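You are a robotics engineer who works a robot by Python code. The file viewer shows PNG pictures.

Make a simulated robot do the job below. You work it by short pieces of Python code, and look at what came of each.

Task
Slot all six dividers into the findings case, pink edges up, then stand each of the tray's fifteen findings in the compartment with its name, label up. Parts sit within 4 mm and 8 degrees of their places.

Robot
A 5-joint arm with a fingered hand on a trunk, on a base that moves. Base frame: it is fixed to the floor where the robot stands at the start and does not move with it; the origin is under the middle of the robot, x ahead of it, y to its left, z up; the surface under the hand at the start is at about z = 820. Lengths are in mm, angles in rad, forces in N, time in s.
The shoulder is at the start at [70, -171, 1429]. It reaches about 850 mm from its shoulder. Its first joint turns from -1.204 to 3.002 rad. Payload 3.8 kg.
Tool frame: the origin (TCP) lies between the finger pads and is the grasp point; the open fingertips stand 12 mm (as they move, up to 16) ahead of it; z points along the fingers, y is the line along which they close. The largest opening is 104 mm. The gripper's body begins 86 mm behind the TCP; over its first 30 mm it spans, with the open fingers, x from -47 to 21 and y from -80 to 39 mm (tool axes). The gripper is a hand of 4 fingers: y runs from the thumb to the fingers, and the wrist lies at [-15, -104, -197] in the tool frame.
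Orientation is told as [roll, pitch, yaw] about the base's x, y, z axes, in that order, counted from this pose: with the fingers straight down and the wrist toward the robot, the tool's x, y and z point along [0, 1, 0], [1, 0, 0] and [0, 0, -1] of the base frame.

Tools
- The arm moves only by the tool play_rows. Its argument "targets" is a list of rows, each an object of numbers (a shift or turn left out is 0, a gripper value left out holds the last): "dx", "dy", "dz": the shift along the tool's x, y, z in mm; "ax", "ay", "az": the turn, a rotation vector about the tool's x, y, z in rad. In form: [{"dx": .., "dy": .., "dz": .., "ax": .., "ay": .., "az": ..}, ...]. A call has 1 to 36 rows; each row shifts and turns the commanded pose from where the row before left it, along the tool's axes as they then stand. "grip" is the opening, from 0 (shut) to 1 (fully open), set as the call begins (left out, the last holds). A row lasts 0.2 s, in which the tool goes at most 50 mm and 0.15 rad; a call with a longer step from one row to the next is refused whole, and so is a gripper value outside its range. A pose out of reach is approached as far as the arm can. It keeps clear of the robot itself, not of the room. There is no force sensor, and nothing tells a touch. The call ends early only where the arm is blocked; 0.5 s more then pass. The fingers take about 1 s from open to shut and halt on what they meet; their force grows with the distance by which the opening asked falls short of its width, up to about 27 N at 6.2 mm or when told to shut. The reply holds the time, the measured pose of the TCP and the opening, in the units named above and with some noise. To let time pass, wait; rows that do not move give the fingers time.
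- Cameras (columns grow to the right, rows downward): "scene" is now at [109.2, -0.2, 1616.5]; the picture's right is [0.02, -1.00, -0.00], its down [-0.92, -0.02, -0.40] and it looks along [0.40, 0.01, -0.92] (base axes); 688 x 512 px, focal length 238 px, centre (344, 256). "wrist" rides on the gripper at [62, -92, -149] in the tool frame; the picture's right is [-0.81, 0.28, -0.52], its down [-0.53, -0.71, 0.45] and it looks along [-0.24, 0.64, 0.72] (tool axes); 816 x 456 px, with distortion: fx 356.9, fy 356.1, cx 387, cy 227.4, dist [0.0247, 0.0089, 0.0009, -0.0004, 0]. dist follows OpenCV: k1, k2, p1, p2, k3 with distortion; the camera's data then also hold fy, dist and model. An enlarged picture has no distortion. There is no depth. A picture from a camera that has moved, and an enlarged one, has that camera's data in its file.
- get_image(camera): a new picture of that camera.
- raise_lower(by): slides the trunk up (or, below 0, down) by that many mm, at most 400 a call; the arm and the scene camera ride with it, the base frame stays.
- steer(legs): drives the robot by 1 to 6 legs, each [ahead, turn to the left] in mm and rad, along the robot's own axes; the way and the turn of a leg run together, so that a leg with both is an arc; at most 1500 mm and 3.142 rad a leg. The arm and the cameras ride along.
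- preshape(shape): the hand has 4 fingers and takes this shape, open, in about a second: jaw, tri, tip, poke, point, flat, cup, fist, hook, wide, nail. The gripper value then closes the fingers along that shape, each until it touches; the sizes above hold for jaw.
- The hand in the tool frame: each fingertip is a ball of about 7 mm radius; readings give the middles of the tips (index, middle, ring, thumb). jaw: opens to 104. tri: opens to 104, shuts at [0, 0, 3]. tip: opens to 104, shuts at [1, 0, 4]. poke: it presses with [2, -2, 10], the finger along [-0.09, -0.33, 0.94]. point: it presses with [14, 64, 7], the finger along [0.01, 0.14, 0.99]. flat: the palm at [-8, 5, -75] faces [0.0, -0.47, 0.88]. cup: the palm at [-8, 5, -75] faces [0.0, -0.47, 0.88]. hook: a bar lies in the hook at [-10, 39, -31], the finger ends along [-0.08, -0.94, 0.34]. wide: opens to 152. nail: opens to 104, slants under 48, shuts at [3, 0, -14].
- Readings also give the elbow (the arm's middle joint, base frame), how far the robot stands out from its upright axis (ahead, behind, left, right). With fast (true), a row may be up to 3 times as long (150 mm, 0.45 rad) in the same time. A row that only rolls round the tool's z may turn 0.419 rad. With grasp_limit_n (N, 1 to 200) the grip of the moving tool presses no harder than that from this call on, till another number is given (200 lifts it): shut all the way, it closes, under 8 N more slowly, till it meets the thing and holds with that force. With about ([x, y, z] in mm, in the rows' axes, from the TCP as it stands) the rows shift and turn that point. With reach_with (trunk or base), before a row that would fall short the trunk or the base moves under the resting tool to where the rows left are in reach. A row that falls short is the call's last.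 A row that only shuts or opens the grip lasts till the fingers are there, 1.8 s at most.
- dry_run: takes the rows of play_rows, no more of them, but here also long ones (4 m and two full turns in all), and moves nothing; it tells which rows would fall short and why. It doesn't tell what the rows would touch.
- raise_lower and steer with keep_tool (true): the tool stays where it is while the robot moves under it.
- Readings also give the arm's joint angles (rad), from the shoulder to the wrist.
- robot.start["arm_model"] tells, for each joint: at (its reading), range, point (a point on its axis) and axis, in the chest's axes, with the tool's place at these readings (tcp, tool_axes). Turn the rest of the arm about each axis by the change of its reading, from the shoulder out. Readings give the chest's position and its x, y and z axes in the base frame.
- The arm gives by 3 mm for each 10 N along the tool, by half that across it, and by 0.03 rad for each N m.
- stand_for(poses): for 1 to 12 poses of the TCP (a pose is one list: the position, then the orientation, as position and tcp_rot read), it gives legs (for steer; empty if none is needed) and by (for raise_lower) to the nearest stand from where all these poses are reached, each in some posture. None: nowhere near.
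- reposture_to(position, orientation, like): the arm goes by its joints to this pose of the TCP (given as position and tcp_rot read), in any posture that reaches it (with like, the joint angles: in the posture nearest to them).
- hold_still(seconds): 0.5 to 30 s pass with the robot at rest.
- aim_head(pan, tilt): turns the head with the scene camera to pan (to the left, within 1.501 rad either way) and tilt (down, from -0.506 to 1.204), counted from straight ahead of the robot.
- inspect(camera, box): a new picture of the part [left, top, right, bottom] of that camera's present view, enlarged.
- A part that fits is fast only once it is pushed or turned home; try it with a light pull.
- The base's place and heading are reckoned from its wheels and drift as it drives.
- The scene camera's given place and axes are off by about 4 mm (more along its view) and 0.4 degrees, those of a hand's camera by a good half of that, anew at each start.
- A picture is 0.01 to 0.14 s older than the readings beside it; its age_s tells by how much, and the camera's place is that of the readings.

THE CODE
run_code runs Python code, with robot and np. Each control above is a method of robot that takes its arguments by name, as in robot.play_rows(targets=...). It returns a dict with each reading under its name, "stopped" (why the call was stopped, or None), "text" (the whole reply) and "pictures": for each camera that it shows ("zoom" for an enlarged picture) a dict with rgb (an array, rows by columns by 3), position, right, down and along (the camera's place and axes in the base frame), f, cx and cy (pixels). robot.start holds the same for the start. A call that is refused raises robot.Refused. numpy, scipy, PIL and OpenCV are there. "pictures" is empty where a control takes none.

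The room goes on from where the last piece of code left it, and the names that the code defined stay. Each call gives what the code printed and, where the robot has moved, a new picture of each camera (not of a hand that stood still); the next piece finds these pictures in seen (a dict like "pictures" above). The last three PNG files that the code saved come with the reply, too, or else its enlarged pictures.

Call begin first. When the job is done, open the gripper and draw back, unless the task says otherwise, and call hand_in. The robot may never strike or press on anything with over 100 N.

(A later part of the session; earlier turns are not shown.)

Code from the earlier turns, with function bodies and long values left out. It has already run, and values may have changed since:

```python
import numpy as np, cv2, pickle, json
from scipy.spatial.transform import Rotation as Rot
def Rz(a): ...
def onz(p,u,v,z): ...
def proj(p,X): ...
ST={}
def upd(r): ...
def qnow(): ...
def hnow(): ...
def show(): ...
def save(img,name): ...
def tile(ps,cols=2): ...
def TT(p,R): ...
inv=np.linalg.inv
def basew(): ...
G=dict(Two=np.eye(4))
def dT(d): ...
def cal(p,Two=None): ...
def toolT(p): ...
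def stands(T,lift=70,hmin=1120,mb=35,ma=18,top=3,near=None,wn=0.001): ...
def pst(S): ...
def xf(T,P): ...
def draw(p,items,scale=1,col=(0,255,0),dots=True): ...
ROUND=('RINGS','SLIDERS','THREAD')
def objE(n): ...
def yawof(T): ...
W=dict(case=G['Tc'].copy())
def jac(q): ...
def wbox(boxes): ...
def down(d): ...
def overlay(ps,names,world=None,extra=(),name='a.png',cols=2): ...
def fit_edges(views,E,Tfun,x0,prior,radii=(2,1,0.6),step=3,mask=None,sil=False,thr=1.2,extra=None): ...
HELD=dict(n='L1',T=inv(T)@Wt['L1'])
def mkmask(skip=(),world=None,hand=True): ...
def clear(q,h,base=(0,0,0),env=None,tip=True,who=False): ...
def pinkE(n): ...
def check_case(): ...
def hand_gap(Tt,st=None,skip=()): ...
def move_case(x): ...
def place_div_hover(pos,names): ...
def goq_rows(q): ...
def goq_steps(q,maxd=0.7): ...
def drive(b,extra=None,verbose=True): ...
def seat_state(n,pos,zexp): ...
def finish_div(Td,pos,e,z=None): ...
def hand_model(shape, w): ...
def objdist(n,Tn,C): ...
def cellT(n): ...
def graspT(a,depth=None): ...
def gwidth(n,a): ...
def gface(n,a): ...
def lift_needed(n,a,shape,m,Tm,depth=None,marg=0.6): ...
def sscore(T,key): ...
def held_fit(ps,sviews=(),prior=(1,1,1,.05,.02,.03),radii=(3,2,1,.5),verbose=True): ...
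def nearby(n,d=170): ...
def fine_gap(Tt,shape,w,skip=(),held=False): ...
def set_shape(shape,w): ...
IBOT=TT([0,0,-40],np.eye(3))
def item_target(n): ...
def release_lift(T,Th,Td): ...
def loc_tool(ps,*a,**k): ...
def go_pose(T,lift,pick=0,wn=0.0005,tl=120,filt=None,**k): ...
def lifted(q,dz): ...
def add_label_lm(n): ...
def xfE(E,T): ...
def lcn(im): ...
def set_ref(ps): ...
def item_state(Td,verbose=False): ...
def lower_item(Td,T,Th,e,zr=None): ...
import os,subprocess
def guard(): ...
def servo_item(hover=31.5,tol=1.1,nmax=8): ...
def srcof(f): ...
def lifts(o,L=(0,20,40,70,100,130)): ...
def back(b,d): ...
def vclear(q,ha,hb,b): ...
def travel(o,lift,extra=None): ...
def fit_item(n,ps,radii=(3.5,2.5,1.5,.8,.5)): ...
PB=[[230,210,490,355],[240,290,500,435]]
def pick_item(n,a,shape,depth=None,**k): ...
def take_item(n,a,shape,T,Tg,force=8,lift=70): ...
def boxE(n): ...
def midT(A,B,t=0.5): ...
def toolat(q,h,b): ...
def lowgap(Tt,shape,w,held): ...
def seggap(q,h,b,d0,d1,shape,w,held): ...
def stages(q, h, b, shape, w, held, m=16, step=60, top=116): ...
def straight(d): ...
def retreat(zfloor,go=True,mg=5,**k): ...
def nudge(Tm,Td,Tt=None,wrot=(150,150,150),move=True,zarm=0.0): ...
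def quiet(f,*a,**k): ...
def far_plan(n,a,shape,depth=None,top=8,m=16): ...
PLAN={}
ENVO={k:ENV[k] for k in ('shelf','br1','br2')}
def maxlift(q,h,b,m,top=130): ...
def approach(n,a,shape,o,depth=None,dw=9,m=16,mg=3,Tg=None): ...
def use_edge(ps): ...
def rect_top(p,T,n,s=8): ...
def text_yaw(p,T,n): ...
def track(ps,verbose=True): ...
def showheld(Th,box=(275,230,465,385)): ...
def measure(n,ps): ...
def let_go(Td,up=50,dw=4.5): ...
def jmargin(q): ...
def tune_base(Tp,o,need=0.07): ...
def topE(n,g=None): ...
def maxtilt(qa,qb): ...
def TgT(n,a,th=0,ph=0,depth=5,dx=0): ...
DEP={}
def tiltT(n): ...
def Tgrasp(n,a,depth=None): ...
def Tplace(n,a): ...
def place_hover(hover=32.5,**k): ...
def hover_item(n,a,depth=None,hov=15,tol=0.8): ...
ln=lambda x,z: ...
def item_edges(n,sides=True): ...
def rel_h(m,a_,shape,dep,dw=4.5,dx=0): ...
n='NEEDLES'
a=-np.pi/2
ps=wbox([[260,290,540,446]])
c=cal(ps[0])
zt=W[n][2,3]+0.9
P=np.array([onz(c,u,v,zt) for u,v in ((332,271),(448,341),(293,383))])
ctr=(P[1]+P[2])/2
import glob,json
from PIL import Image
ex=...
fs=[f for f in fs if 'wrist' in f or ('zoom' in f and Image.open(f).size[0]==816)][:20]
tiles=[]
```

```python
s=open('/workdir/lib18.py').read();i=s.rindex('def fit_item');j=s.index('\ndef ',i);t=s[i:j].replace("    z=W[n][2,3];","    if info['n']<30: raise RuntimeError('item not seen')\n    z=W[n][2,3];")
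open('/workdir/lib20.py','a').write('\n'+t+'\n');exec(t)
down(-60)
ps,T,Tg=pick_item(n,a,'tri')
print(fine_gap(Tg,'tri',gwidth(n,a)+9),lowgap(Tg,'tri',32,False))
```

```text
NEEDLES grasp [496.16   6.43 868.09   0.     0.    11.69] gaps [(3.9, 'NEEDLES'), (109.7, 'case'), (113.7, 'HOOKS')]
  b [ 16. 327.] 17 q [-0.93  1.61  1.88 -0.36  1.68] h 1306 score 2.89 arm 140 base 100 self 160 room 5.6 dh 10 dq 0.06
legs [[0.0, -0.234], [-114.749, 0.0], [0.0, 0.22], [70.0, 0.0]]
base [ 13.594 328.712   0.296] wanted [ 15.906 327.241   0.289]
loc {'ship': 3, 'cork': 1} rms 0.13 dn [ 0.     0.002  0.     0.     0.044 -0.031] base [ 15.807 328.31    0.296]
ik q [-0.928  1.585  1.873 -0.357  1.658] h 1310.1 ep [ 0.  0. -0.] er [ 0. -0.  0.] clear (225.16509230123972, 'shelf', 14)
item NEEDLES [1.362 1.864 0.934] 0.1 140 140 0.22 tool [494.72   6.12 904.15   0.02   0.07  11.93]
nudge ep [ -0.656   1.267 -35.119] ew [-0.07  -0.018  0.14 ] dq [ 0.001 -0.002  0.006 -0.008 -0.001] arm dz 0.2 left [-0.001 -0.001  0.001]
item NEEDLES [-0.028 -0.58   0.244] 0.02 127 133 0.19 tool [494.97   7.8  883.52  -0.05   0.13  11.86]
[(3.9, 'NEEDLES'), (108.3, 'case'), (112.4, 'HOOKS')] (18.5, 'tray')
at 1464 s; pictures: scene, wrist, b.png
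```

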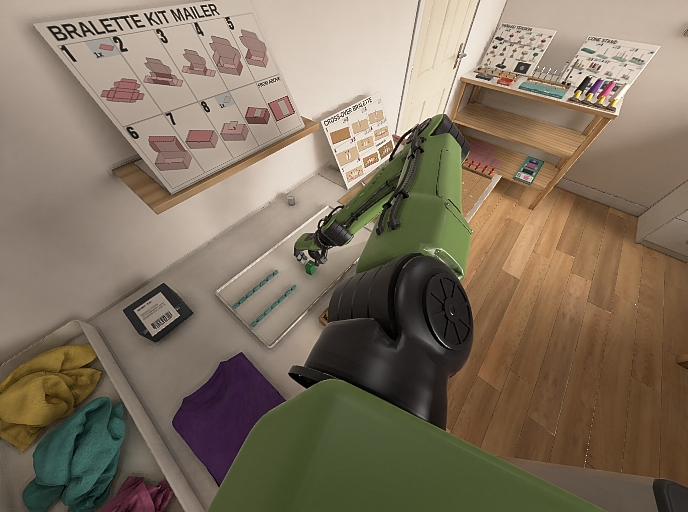

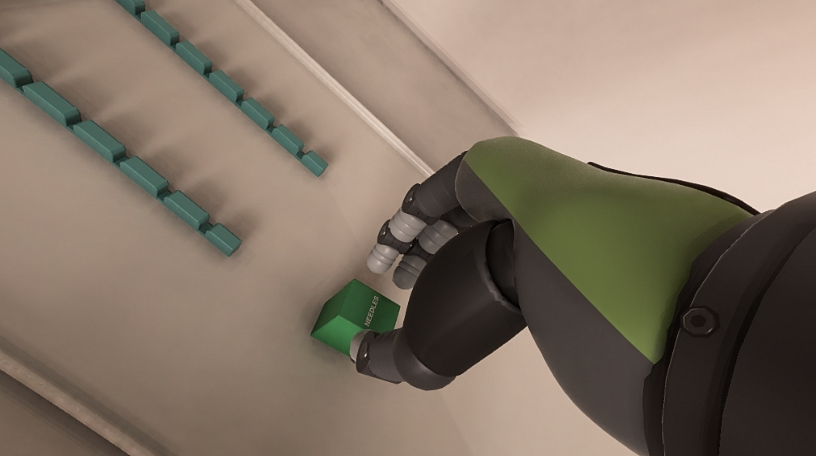

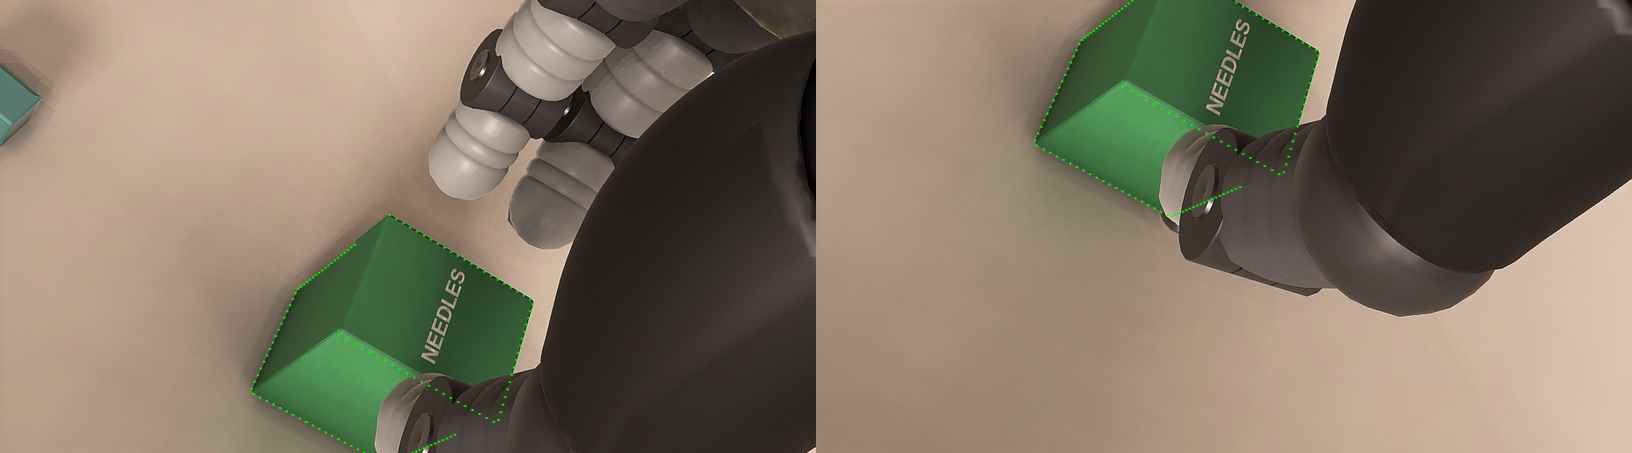

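```python
ps,Th=take_item(n,a,'tri',T,Tg,force=8,lift=70);print(HELD['T'][:3,3])
```

```text
item NEEDLES [ 0.134 -0.489 -0.258] -0.04 114 122 0.48 tool [494.62   7.05 867.7    0.03   0.03  11.91]
item in tool [-0.106  0.094 -0.231]
ref points [209, 188]
opening 18.7 width 23.0 [[8.5, 14.4, 4.2], [-8.1, 15.6, 3.4], [-24.2, -6.2, -64.0], [0.2, -19.3, 3.0]]
tracked [-1.118 -1.447 -2.614] [ 4.188 -1.385  1.75 ] {'n': 52, 'tot': 99, 'edges': (99, 127)}
tracked [-0.923 -1.24  -2.19 ] [ 4.303 -1.03   1.031] {'n': 46, 'tot': 99, 'edges': (104, 125)}
tracked [-0.524 -0.697 -1.242] [ 4.01  -0.616  0.948] {'n': 46, 'tot': 100, 'edges': (98, 117)}
held [-0.634 -0.916  1.181] up in tool [-0.012  0.02  -1.   ] moved [ 0.02   1.69  -0.289] [-2.858 -0.083 -1.031] 115 120 0.43
edge fit bottom minus tracked [ 0.06  -0.305 -0.239]
ref points [162, 134]
opening 18.7
[-0.633 -0.062  1.096]
at 1468 s; pictures: scene, wrist, a.png
```

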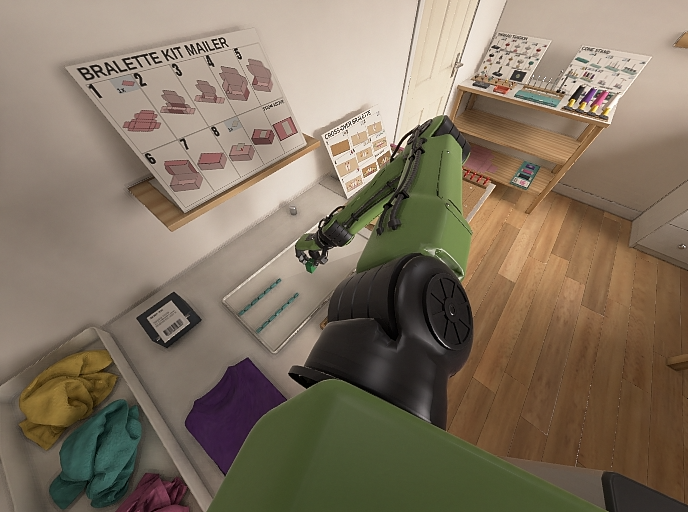

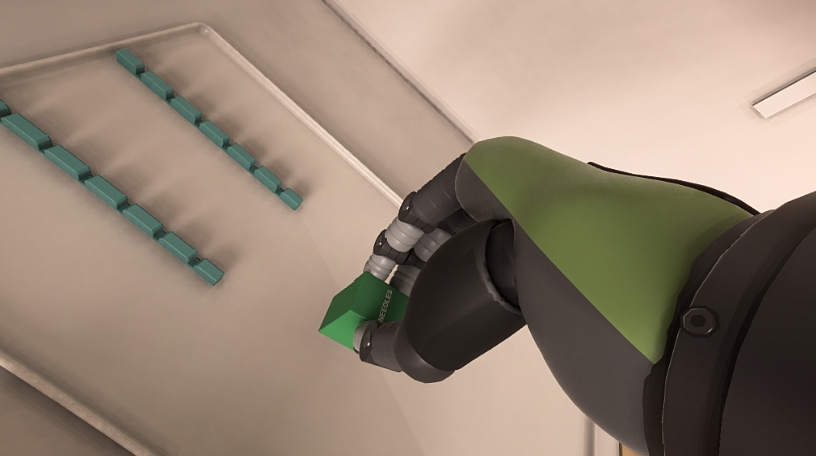

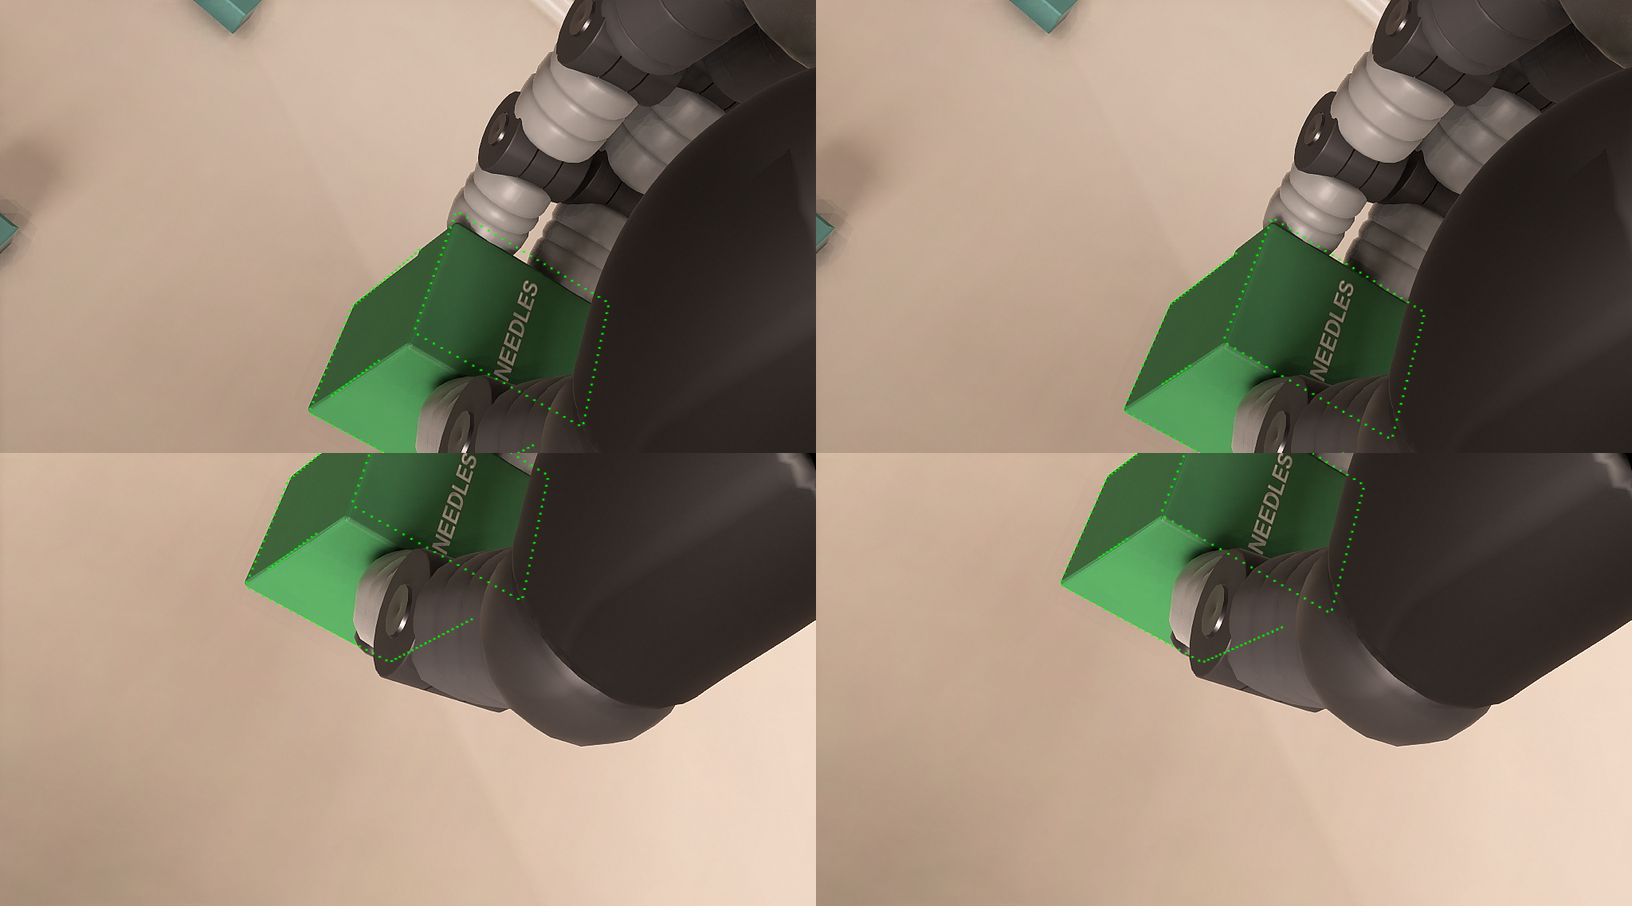

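```python
src='''
def held_fit2(ps,radii=(3,2,1,.5)):
    n=HELD['n'];F=[]
    for i in range(3): upd(robot.hold_still(seconds=0.5)) if i else None;F.append(np.array(ST['fingertips'],float))
    F=np.mean(F,0);yc=(F[:2,1].mean()+F[3,1])/2+0.35
    if n in ROUND: yc=F[3,1]+gwidth(n,0)/2+6.0
    Tt=toolT(ps[0]);T0=HELD['T']
    def extra(x):
        H=T0@dT(x);P=xf(H,[0,0,-4])[0];return np.array([(P[1]-yc)/0.4,(H[2,3]-HELD['z0']+0.5)/1.0])
    x,info=fit_edges(ps,objE(n),lambda x,k:Tt@T0@dT(x),np.zeros(6),(2,2,2,.05,.05,1e-5 if n in ROUND else .04),radii,mask=mkmask([n]),extra=extra,step=2)
    HELD['T']=H=T0@dT(x);print('yc',yc,'held',H[:3,3],'up',H[:3,2],info['n'],info['tot'],round(info['rms'],2));return Tt@H
'''
open('/workdir/lib20.py','a').write(src);exec(src)
HELD['T']=G['He'].copy();Te=held_fit2(ps);set_ref(ps)
overlay(ps,[],extra=[(item_edges(n),Te)])
```

```text
yc -1.6249999999999996 held [-0.284 -1.585 -0.057] up [-0.01   0.016 -1.   ] 116 124 0.38
ref points [169, 138]
at 1469 s; pictures: scene, wrist, a.png
```

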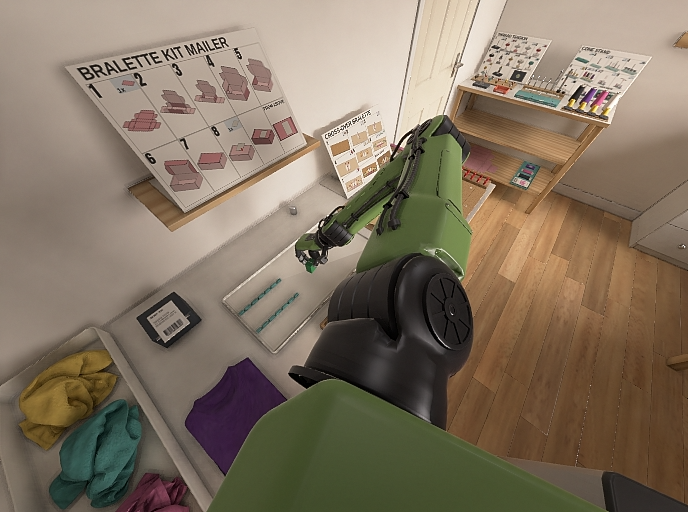

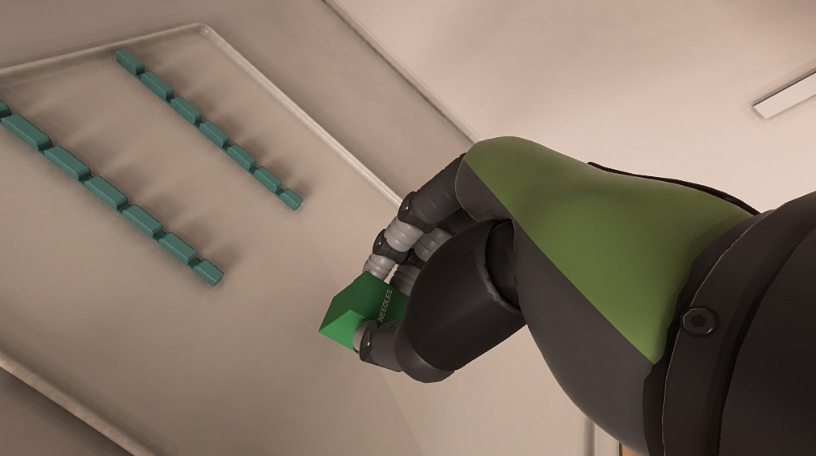

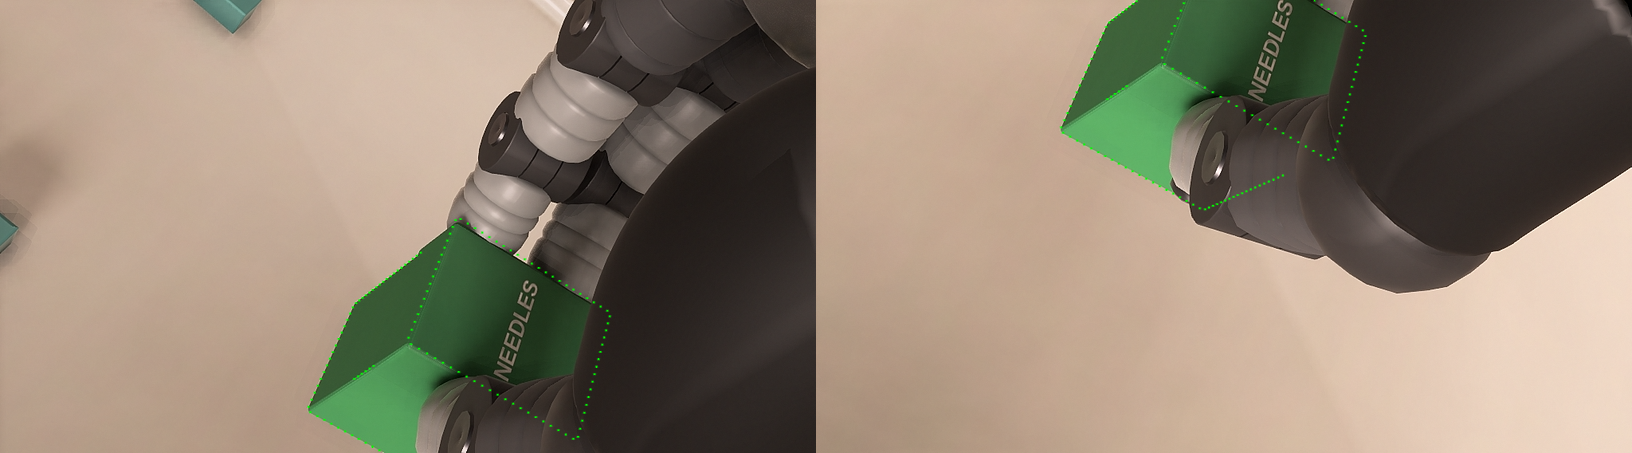

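```python
down(-50)
S=stands(Tplace(n,a),125,near=basew(),top=8,wn=0.0005);pst(S);tl_=[round(maxtilt(qnow(),o['q'])) for o in S];print(tl_)
k=int(np.argmax([o['score']-0.015*t for o,t in zip(S,tl_)]))
Td,ps,T,Th,e=place_hover(pick=k);showheld(Th);show();print(release_lift(T,Th,Td))
```

```text
b [ 17. 333.] 24 q [-0.89  0.68  2.38 -1.89  2.42] h 1332 score 2.16 arm 141 base 93 self 63 room 1.5 dh 19 dq 0.08
  b [-505.  273.] 50 q [ 0.71  0.91  0.35 -1.38  1.69] h 1288 score 1.98 arm 141 base 218 self 176 room 2.4 dh 30 dq 0.08
  b [-92. 379.] 13 q [-0.36  0.64  2.08 -1.92  1.95] h 1338 score 1.98 arm 141 base 86 self 76 room 1.1 dh 21 dq 0.08
  b [-518.  155.] 58 q [ 0.73  0.91  0.33 -1.47  1.8 ] h 1284 score 1.94 arm 141 base 301 self 177 room 2.5 dh 31 dq 0.09
  b [-513.   42.] 66 q [ 0.76  0.9   0.31 -1.56  1.91] h 1280 score 1.91 arm 141 base 302 self 179 room 2.6 dh 32 dq 0.09
  b [-488.  409.] 42 q [ 0.78  1.    0.31 -1.31  1.49] h 1244 score 1.91 arm 141 base 70 self 178 room 2.9 dh 39 dq 0.10
  b [-219.  360.] 19 q [-0.04  0.62  1.76 -1.91  1.84] h 1333 score 1.89 arm 139 base 100 self 101 room 1.1 dh 26 dq 0.09
  b [-479. -100.] 75 q [ 0.8   0.87  0.32 -1.68  2.06] h 1276 score 1.82 arm 141 base 339 self 181 room 2.5 dh 34 dq 0.10
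[4, 34, 10, 34, 35, 36, 16, 35]
  b [ 17. 333.] 24 q [-0.89  0.68  2.38 -1.89  2.42] h 1332 score 2.16 arm 141 base 93 self 63 room 1.5 dh 19 dq 0.08
legs [[0.0, 0.074], [-67.675, 0.0], [0.0, 0.053], [70.0, 0.0]]
base [ 17.156 333.498   0.423] wanted [ 17.264 333.435   0.422]
loc {'ship': 3, 'pat': 7, 'cork': 20} rms 0.16 dn [-0.002  0.014  0.053 -0.039  0.385 -0.28 ] base [ 17.811 334.143   0.422]
track [ 0.114 -0.142 -0.183] [ 0.069 -0.425 -0.333] {'n': 70, 'tot': 78, 'edges': (113, 125)}
ik q [-0.88   0.685  2.391 -1.923  2.403] h 1327.9 ep [-0. -0.  0.] er [ 0. -0.  0.] clear (183.43907260967327, 'cloth', 19)
track [ 0.14  -0.104 -0.122] [ 0.123 -0.364 -0.095] {'n': 70, 'tot': 75, 'edges': (103, 133)}
ERR bottom [-0.909 -0.178 56.23 ] max xy [0.936 0.354] rot [0.306 0.357 0.133] cam 1455
track [0.215 0.007 0.054] [ 0.211 -0.222  0.229] {'n': 69, 'tot': 75, 'edges': (115, 130)}
ERR bottom [-1.16  -0.599 31.71 ] max xy [1.254 0.885] rot [0.357 0.757 0.462] cam 1122
nudge ep [  1.225   0.621 -31.707] ew [-0.357 -0.757 -0.462] dq [-0.003  0.008  0.021 -0.019  0.019] arm dz 6.1 left [-0.104 -0.071  0.015]
track [ 0.45  -0.057 -0.114] [-0.002  2.467 -1.308] {'n': 70, 'tot': 76, 'edges': (74, 93)}
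ERR bottom [-1.981 -0.463 30.597] max xy [2.31  0.875] rot [-0.168  3.035 -1.506] cam 1059
nudge ep [  2.047   0.5   -30.592] ew [ 0.168 -3.035  1.506] dq [-0.061  0.059  0.076  0.011  0.07 ] arm dz 18.6 left [-0.185 -0.32   0.084]
track [-0.103 -0.205  0.179] [0.289 1.974 1.002] {'n': 69, 'tot': 73, 'edges': (83, 96)}
ERR bottom [-0.784  1.894 30.999] max xy [1.236 2.492] rot [ 0.663 -0.024  2.175] cam 1139
nudge ep [  0.895  -1.879 -30.997] ew [-0.663  0.024 -2.175] dq [ 0.026 -0.022 -0.018 -0.024  0.003] arm dz -3.2 left [-0.019  0.069 -0.031]
track [ 0.145 -0.312 -0.049] [ 0.208  1.701 -0.59 ] {'n': 69, 'tot': 76, 'edges': (73, 92)}
ERR bottom [ 1.017 -0.02  30.248] max xy [1.266 0.366] rot [ 0.04  -0.738 -1.218] cam 1074
nudge ep [ -0.943  -0.    -30.25 ] ew [-0.04   0.738  1.218] dq [-0.003  0.004  0.002  0.002 -0.021] arm dz 0.3 left [0.003 0.024 0.004]
track [ 0.265 -0.183  0.147] [0.246 2.103 0.001] {'n': 69, 'tot': 73, 'edges': (79, 92)}
ERR bottom [-0.114  0.578 31.088] max xy [0.152 0.628] rot [0.01  0.293 0.188] cam 1122
t 1486.3 p [233.9, 56.2, 901.4] rpy [0.029, -0.019, -1.529] open 18.6 q [-0.916  0.731  2.475 -1.958  2.477] h 1337.7 base [-18.2, 346.8, 0.433]
13.0
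at 1486 s; pictures: scene, wrist, a.png
```

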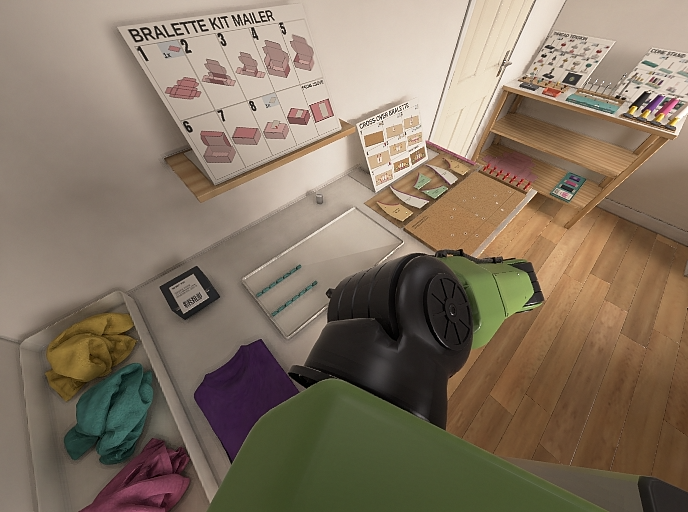

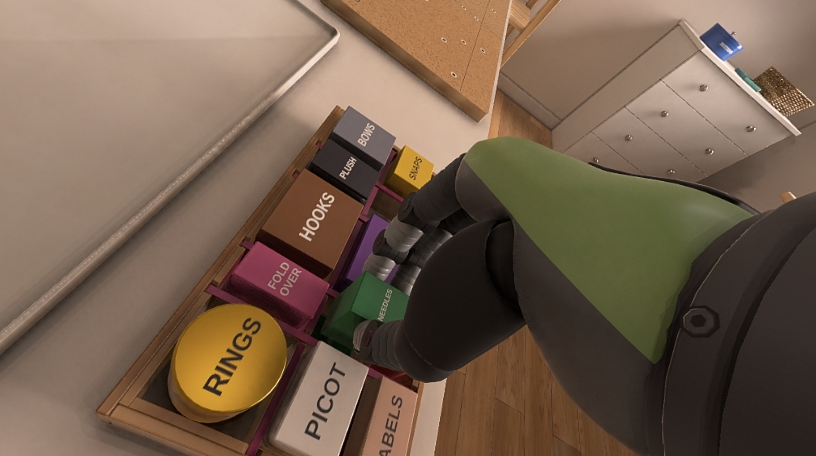

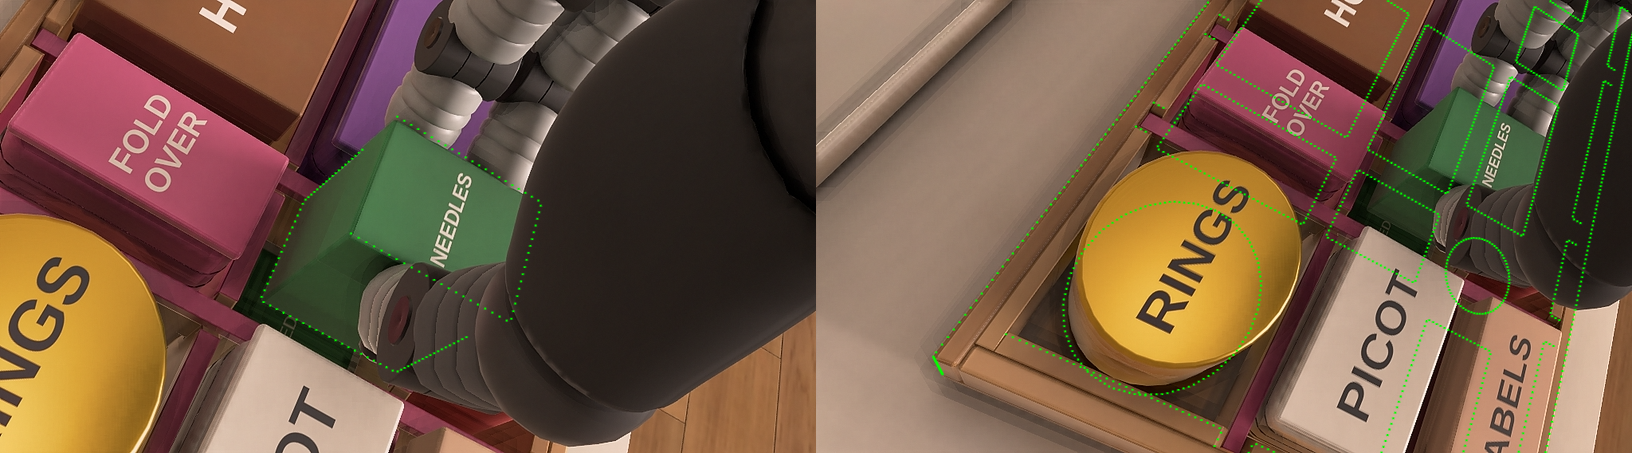

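```python
z=wbox([[300,255,420,360]]);z[0]['dn']=G['lastdn']
zz=dict(z[0]);zz['rgb']=(255*(z[0]['rgb']/255.)**0.5).astype(np.uint8)
save(tile([draw(zz,[(item_edges(n),Th)]),draw(zz,[(item_edges(n),T@HELD['Tref'])]),zz]),'a.png')
for X in (Th,T@HELD['Tref']): print((inv(Td)@X@IBOT)[:3,3],np.degrees(Rot.from_matrix((inv(Td)@X)[:3,:3]).as_rotvec()))
```

```text
[-0.114  0.578 -8.912] [0.01  0.293 0.188]
[ 1.093  0.592 -9.048] [-0.233 -1.81   0.187]
at 1486 s; pictures: a.png
```

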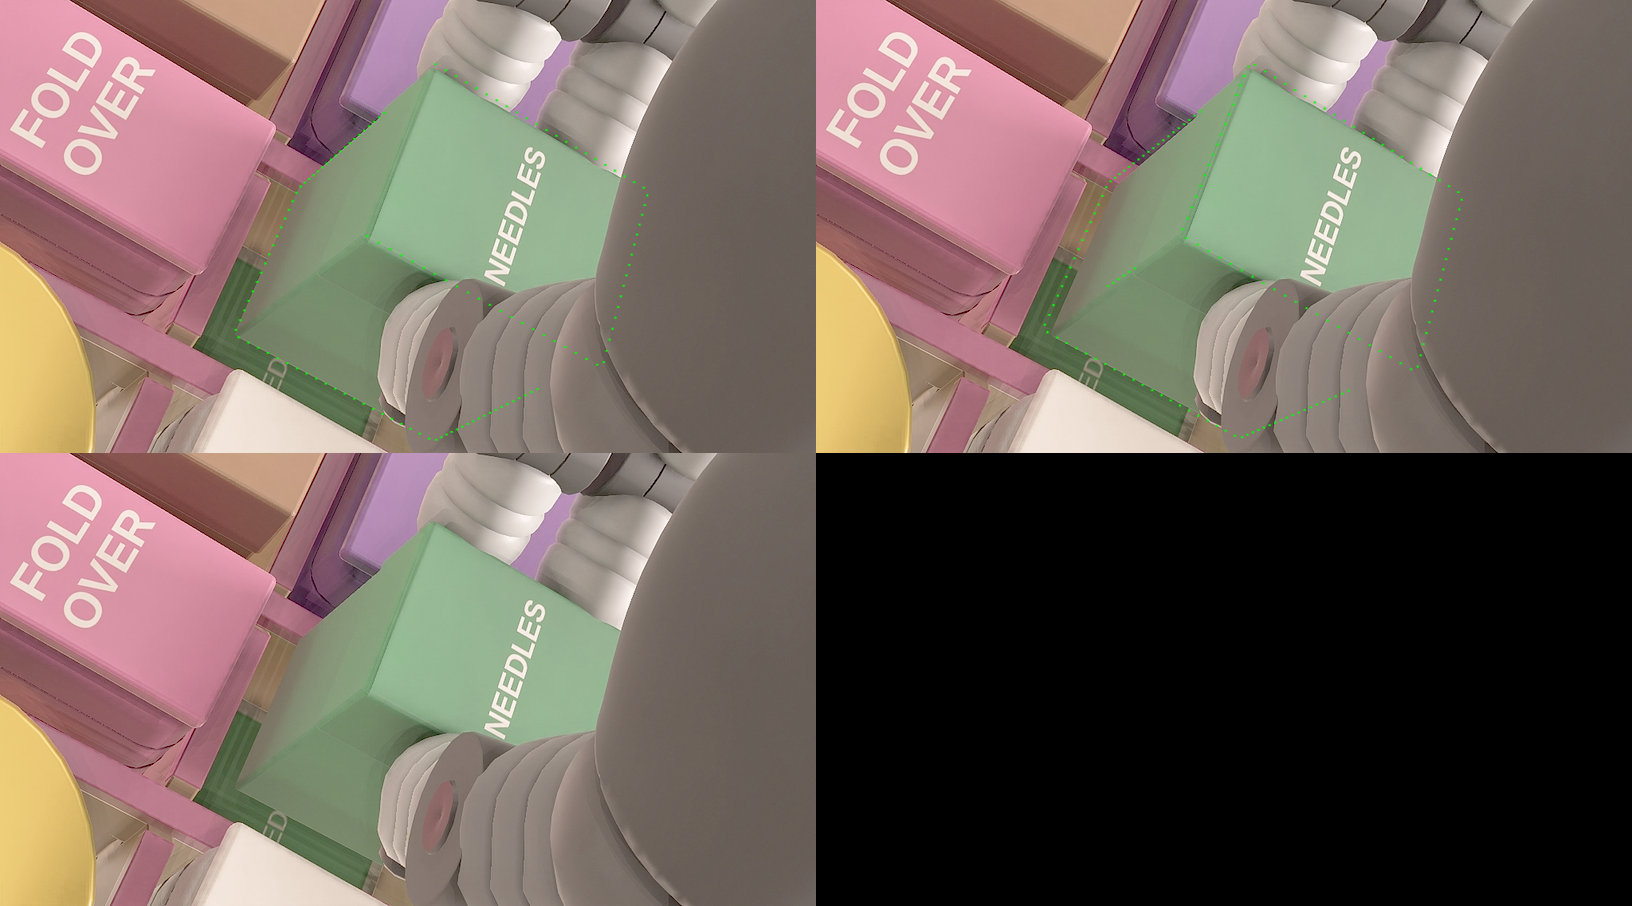

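```python
set_ref(ps[3:])
ok,ps=lower_item(Td,T,Th,e,zr=13.8);print(ok)
save(tile([ps[2],ps[3]]),'a.png')
```

```text
ref points [140, 127]
release height 13.8
track [0.03  0.044 0.063] [-0.096  0.045 -0.054] {'n': 136, 'tot': 136, 'edges': (62, 73)}
ERR bottom [-0.084  0.004 20.933] max xy [0.126 0.081] rot [-0.06   0.381  0.184] cam 967
track [0.062 0.093 0.14 ] [-0.123  0.104 -0.035] {'n': 129, 'tot': 129, 'edges': (30, 41)}
ERR bottom [-0.339 -0.06  13.849] max xy [0.377 0.109] rot [-0.206  0.485  0.184] cam 901
True
at 1488 s; pictures: scene, wrist, a.png
```

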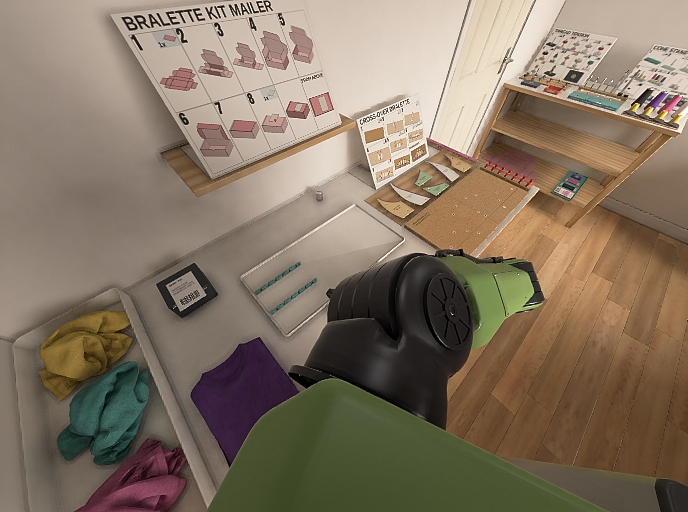

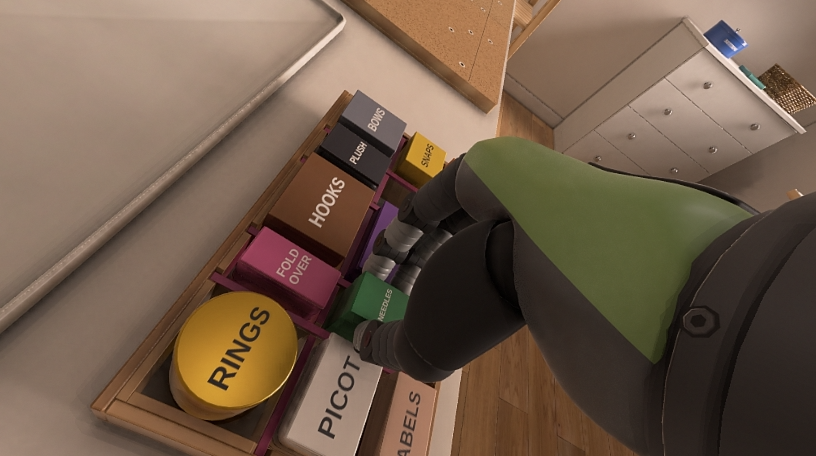

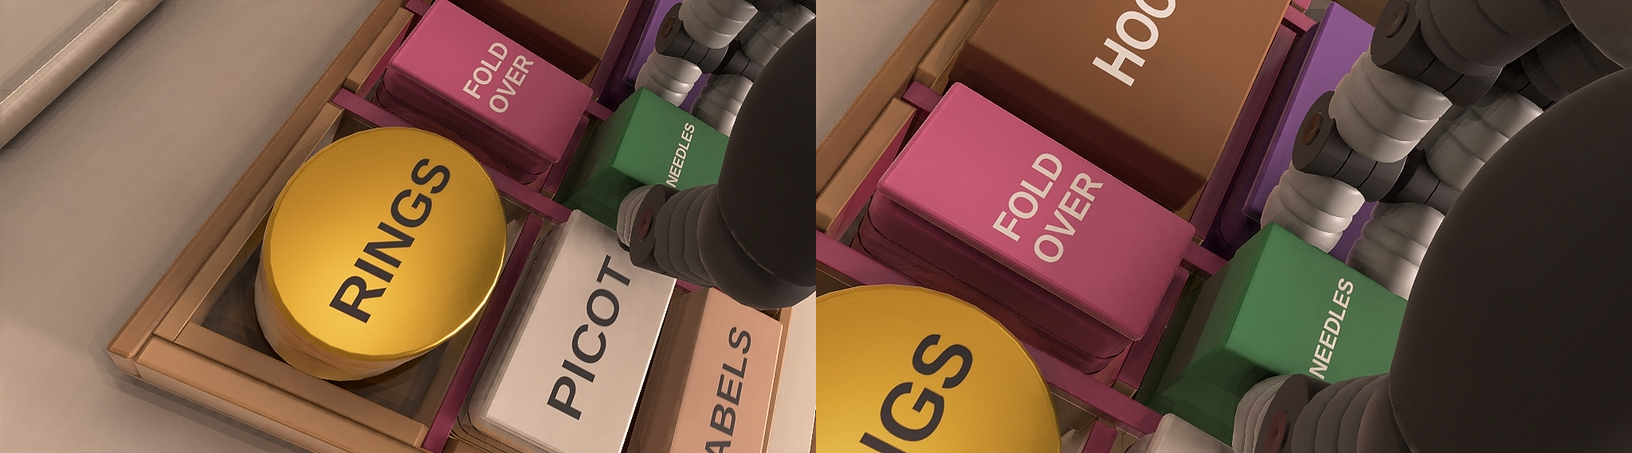

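```python
ps=let_go(Td,dw=7)
n='SLIDERS';DEP[n]=4.2
for aa in (-90,-120,-150,-180):
    a_=np.radians(aa);Tg=Tgrasp(n,a_);C,r=hand_model('tri',40);print(aa,'max x',(xf(Tg,C)[:,0]+r).max().round());PLAN[aa]=far_plan(n,a_,'tri',top=2)
    S=stands(Tplace(n,a_),125,top=4);pst(S)
    if PLAN[aa]: print([round(maxtilt(PLAN[aa][0]['q'],o['q'])) for o in S])
```

```text
NEEDLES in its cell: off [-0.159 -0.037] -0.4 140 157 0.73
-90 max x 868.0
  b [ 152. -374.] 9 q [ 0.84 -0.33  0.74 -1.   -0.37] h 1269 score 1.02 arm 17 base 39 self 106 room 3.4 dh 46 dq 0.18
     stages [22, 16, 20, 116] in (8.7, 'SLIDERS') out (4.8, 'tray') base 198
  b [ 121. -468.] 19 q [ 1.16 -0.25  0.37 -0.9  -0.17] h 1202 score 0.28 arm 15 base 45 self 158 room 1.3 dh 59 dq 0.25
     stages [20, 18, 24, 114, 116] in (6.7, 'SLIDERS') out (8.8, 'tray') base 120
  b [ 56. 320.] 2 q [-0.72  0.78  2.35 -1.8   2.07] h 1318 score 2.49 arm 140 base 93 self 80 room 2.6 dh 16 dq 0.07
  b [-454.  371.] 35 q [ 0.76  0.96  0.34 -1.26  1.43] h 1255 score 2.39 arm 140 base 97 self 178 room 2.9 dh 37 dq 0.09
  b [-522.  -23.] 65 q [ 0.78  0.95  0.31 -1.55  1.85] h 1261 score 2.36 arm 140 base 293 self 179 room 2.8 dh 35 dq 0.10
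  b [-524.  102.] 56 q [ 0.76  0.96  0.34 -1.48  1.72] h 1255 score 2.34 arm 140 base 297 self 178 room 2.8 dh 38 dq 0.10
[20, 19, 26, 24]
-120 max x 870.0
  b [  21. -432.] 53 q [ 0.9   0.45  0.6  -0.96  0.47] h 1258 score 1.28 arm 11 base 61 self 188 room 3.9 dh 43 dq 0.15
     stages [18, 16, 26, 116] in (4.7, 'SLIDERS') out (14.8, 'table') base 87
  b [  19. -344.] 40 q [ 0.9   0.32  0.65 -0.96  0.33] h 1261 score 1.13 arm 12 base 91 self 179 room 3.0 dh 53 dq 0.20
     stages [18, 16, 26, 116] in (4.7, 'SLIDERS') out (11.0, 'tray') base 197
  b [-395.  372.] 34 q [ 0.78  0.95  0.31 -1.54  1.84] h 1261 score 2.36 arm 140 base 95 self 179 room 2.8 dh 35 dq 0.10
  b [-447.  192.] 45 q [ 0.8   0.87  0.32 -1.67  2.06] h 1276 score 2.30 arm 140 base 293 self 181 room 2.5 dh 34 dq 0.10
  b [-450.   59.] 51 q [ 0.82  0.77  0.32 -1.74  2.24] h 1300 score 2.22 arm 140 base 378 self 183 room 2.1 dh 29 dq 0.10
  b [-440.  -61.] 57 q [ 0.87  0.7   0.32 -1.81  2.38] h 1300 score 2.14 arm 140 base 381 self 186 room 1.8 dh 30 dq 0.11
[10, 13, 15, 17]
-150 max x 869.0
  b [  24. -129.] 37 q [ 0.62  0.54  0.93 -1.13  0.76] h 1289 score 1.78 arm 16 base 89 self 165 room 4.1 dh 34 dq 0.10
     stages [20, 16, 26, 112, 116] in (8.4, 'SLIDERS') out (10.8, 'tray') base 285
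  b [  -6. -214.] 48 q [ 0.69  0.63  0.75 -1.09  0.86] h 1285 score 1.72 arm 11 base 93 self 172 room 4.4 dh 32 dq 0.09
     stages [16, 16, 16, 64, 116] in (5.8, 'SLIDERS') out (14.8, 'table') base 257
  b [-313.  371.] 23 q [ 0.84  0.76  0.34 -1.78  2.27] h 1293 score 2.18 arm 140 base 89 self 183 room 2.1 dh 32 dq 0.11
  b [-360.  223.] 29 q [ 0.89  0.63  0.31 -1.83  2.49] h 1312 score 2.11 arm 140 base 238 self 187 room 1.7 dh 28 dq 0.11
  b [-153. -322.] 31 q [ 0.94 -0.32  0.32 -1.91 -2.82] h 1335 score 1.97 arm 140 base 284 self 123 room 1.0 dh 26 dq 0.10
  b [-363.   84.] 31 q [ 0.92  0.44  0.32 -1.89  2.7 ] h 1332 score 1.96 arm 140 base 379 self 189 room 1.1 dh 27 dq 0.12
[10, 13, 44, 17]
-180 max x 861.0
  b [26. 75.] 33 q [ 0.69  0.73  0.71 -1.18  1.04] h 1266 score 1.76 arm 11 base 90 self 173 room 4.3 dh 37 dq 0.10
     stages [16, 16, 14, 64, 116] in (8.1, 'SLIDERS') out (-1.2, 'tray') base 294
  b [ 55. 180.] 23 q [ 0.78  0.7   0.64 -1.09  0.86] h 1255 score 1.72 arm 11 base 85 self 180 room 4.3 dh 40 dq 0.11
     stages [16, 16, 18, 96, 116] in (6.5, 'SLIDERS') out (2.8, 'tray') base 307
  b [-227.  -77.] 1 q [ 0.94 -0.32  0.32 -1.91 -2.83] h 1335 score 1.97 arm 140 base 430 self 123 room 1.0 dh 26 dq 0.10
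  b [-205.  380.] 1 q [ 0.92  0.44  0.32 -1.88  2.7 ] h 1332 score 1.96 arm 140 base 104 self 189 room 1.1 dh 27 dq 0.12
[51, 13]
at 1492 s; pictures: scene, wrist, a.png
```

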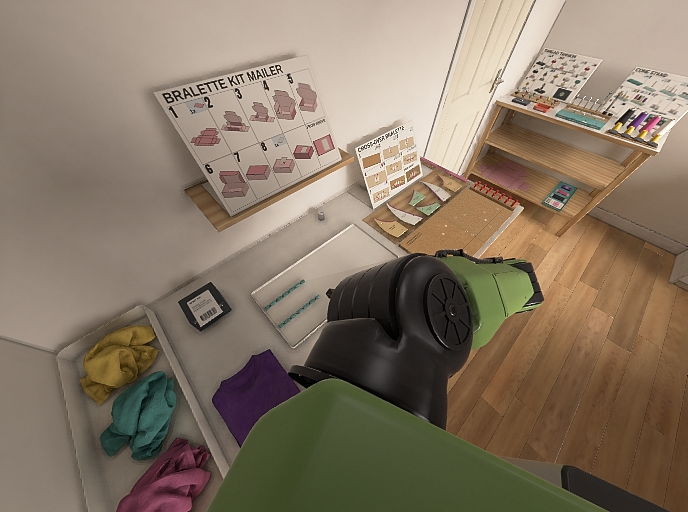

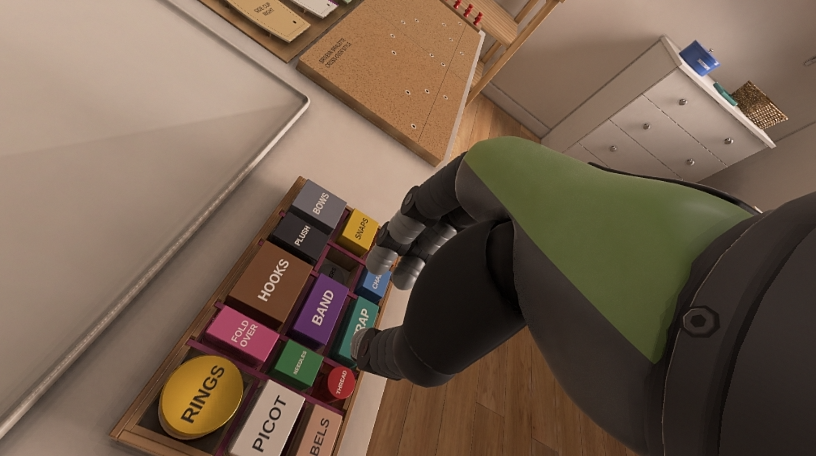

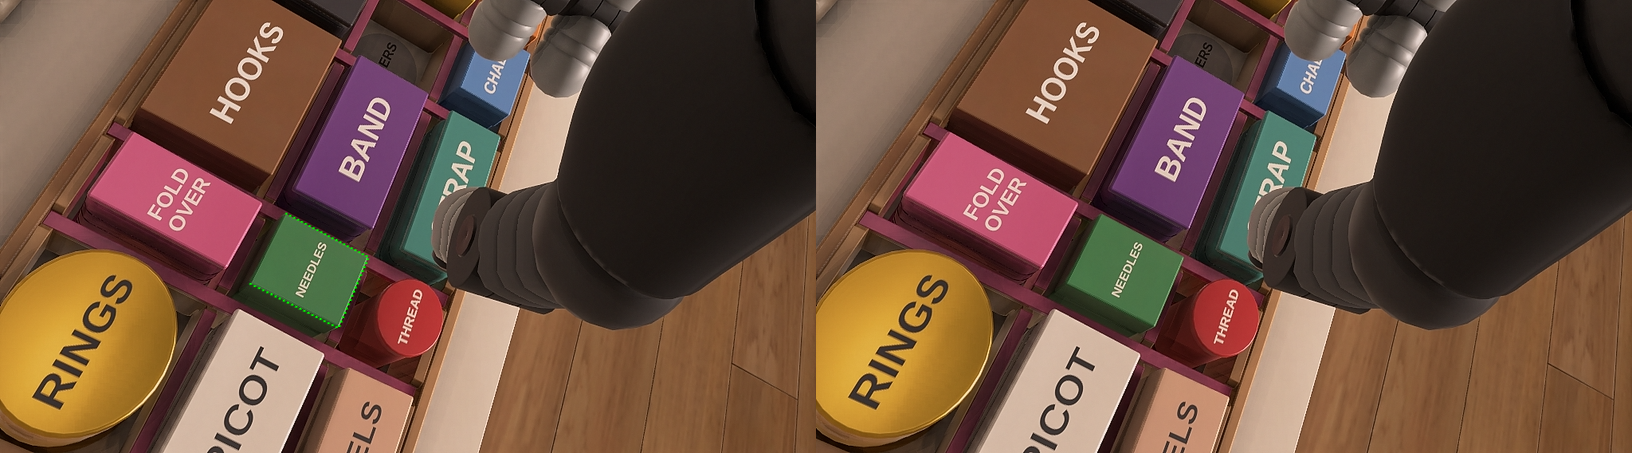

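```python
a=np.radians(-150)
approach(n,a,'tri',PLAN[-150][0],m=15,short=20)
ps=wbox(PB);T=fit_item(n,ps);overlay(ps,[n]);y,im=text_yaw(ps[0],W[n],n);print('text yaw',y);save(im,'c.png')
```

```text
legs [[-70.0, 0.0], [0.0, 0.84], [-667.086, 0.0], [0.0, -0.624]]
base [-251.905 -360.273    0.663] wanted [-249.583 -331.397    0.637]
loc {'SLIDERS': 1, 'ship': 3, 'pat': 1, 'cork': 9} rms 0.17 dn [-0.001  0.032  0.09  -0.141 -0.004  0.001] base [-243.055 -337.514    0.658]
D 327.6348485832022 q [ 0.648  0.549  0.898 -1.126  0.764] h 1284.3030640309044 [-0.  0.  0.] [-0. -0.  0.] base clear 93.74517283517068
  lift 22 from 0 to 60 ((10.5, 'SLIDERS'), (15.417971701549135, 'shelf', 10)) base 142
  lift 18 from 60 to 120 ((22.8, 'SLIDERS'), (21.660294736929885, 'shelf', 11)) base 190
  lift 24 from 120 to 180 ((36.5, 'tray'), (7.681876107475482, 'cork', 22)) base 239
  lift 108 from 180 to 240 ((120.0, 'tray'), (30.11073788829576, 'shelf', 15)) base 287
  lift 116 from 240 to 240 ((128.0, 'tray'), (68.88758029771012, 'poster2', 20)) base 287
loc {'ship': 3} rms 0.06 dn [-0.001 -0.001 -0.007  0.011 -0.005  0.003] base [  -2.157 -152.276    0.658]
arrived [-21.467 -13.3   -20.065] shelf 20.2574206872455
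item SLIDERS [1.407 1.334 0.29 ] 0.0 72 87 0.91 tool [ 796.98 -205.5   880.48   -0.03    0.2   -19.85]
text yaw -1.5000000000000002
at 1525 s; pictures: scene, wrist, a.png, c.png
```

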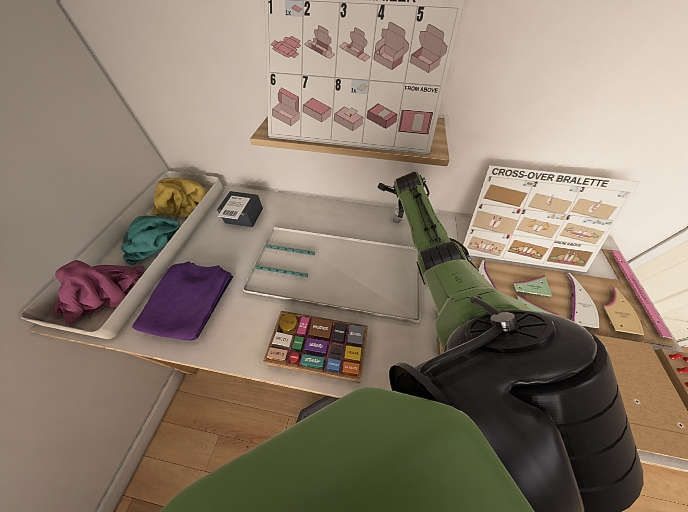

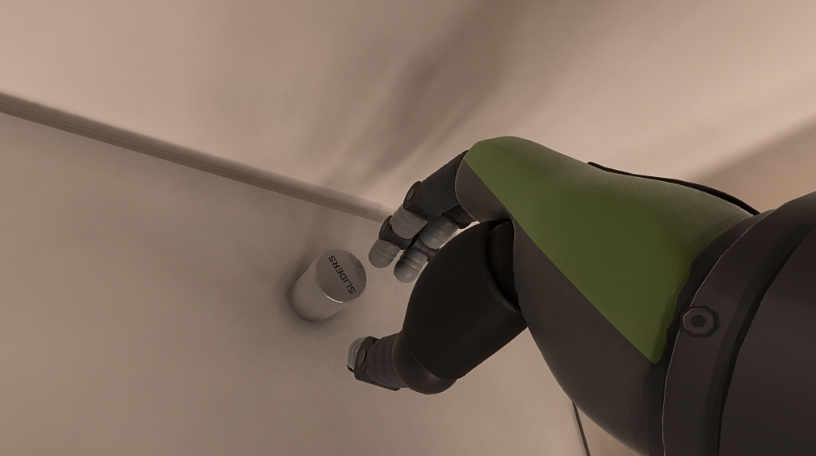

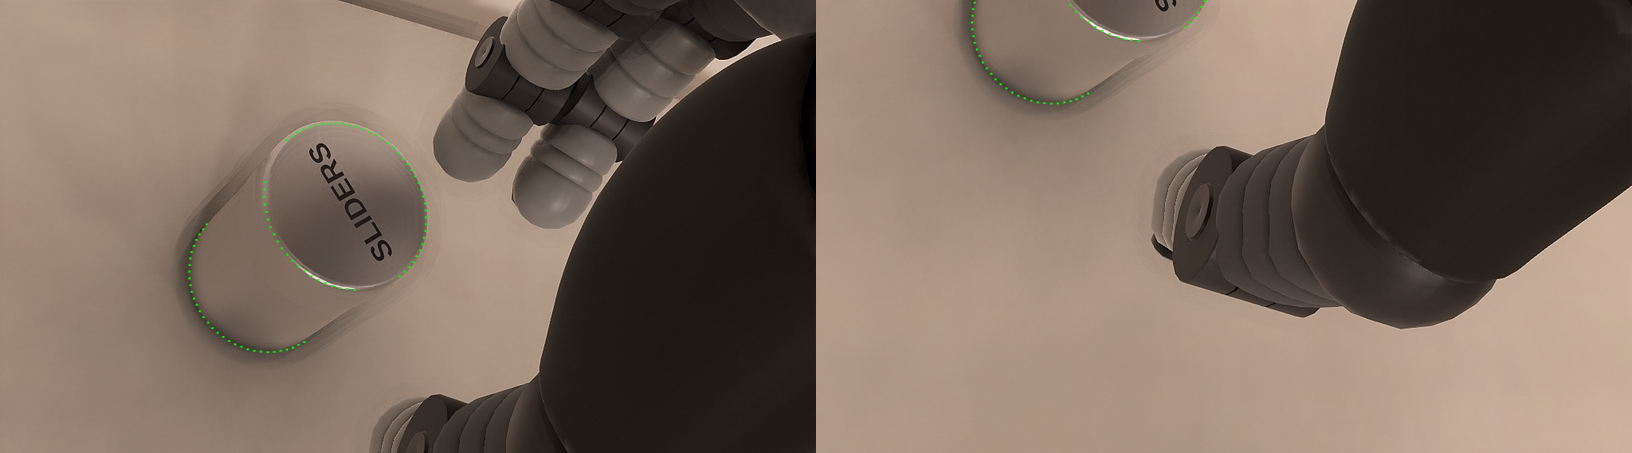

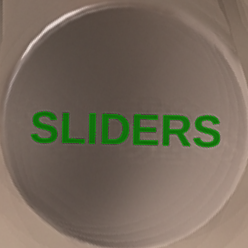

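```python
W[n]=W[n]@TT([0,0,0],Rz(np.radians(y)));a=np.radians(-148.5)
b=basew();u=np.array([np.cos(b[2]),np.sin(b[2])]);Tg=Tgrasp(n,a);d=float((Tg[:2,3]-T[:2,3])@u);print(d)
straight(d);upd(robot.hold_still(seconds=0.5))
ps,T,Tg=hover_item(n,a,hov=16)
print(fine_gap(Tg,'tri',40),clear(qnow(),hnow(),basew(),ENVO,who=True))
```

```text
24.526614929206865
item SLIDERS [ 0.138 -1.37   0.868] 0.0 89 98 0.77 tool [ 816.14 -190.24  882.01   -0.05    0.14  -19.78]
nudge ep [  0.268   1.935 -20.003] ew [-0.144  0.055  0.224] dq [ 0.     0.002  0.028 -0.027  0.003] arm dz 8.1 left [-0.019 -0.023  0.016]
item SLIDERS [ 0.568  0.152 -0.105] 0.0 84 92 0.63 tool [ 816.84 -188.44  875.86   -0.27    0.01  -19.9 ]
nudge ep [ -0.895   0.488 -14.83 ] ew [-0.006  0.269  0.097] dq [-0.006 -0.002 -0.005  0.011  0.008] arm dz -4.2 left [ 0.005  0.009 -0.005]
item SLIDERS [ 0.439 -0.032  0.466] 0.0 91 99 0.61 tool [ 815.14 -187.58  877.74   -0.27    0.14  -19.88]
[(4.4, 'SLIDERS'), (416.2, 'case'), (426.0, 'BOWS')] (21.09334736504961, 'shelf', 10)
at 1531 s; pictures: scene, wrist, b.png
```

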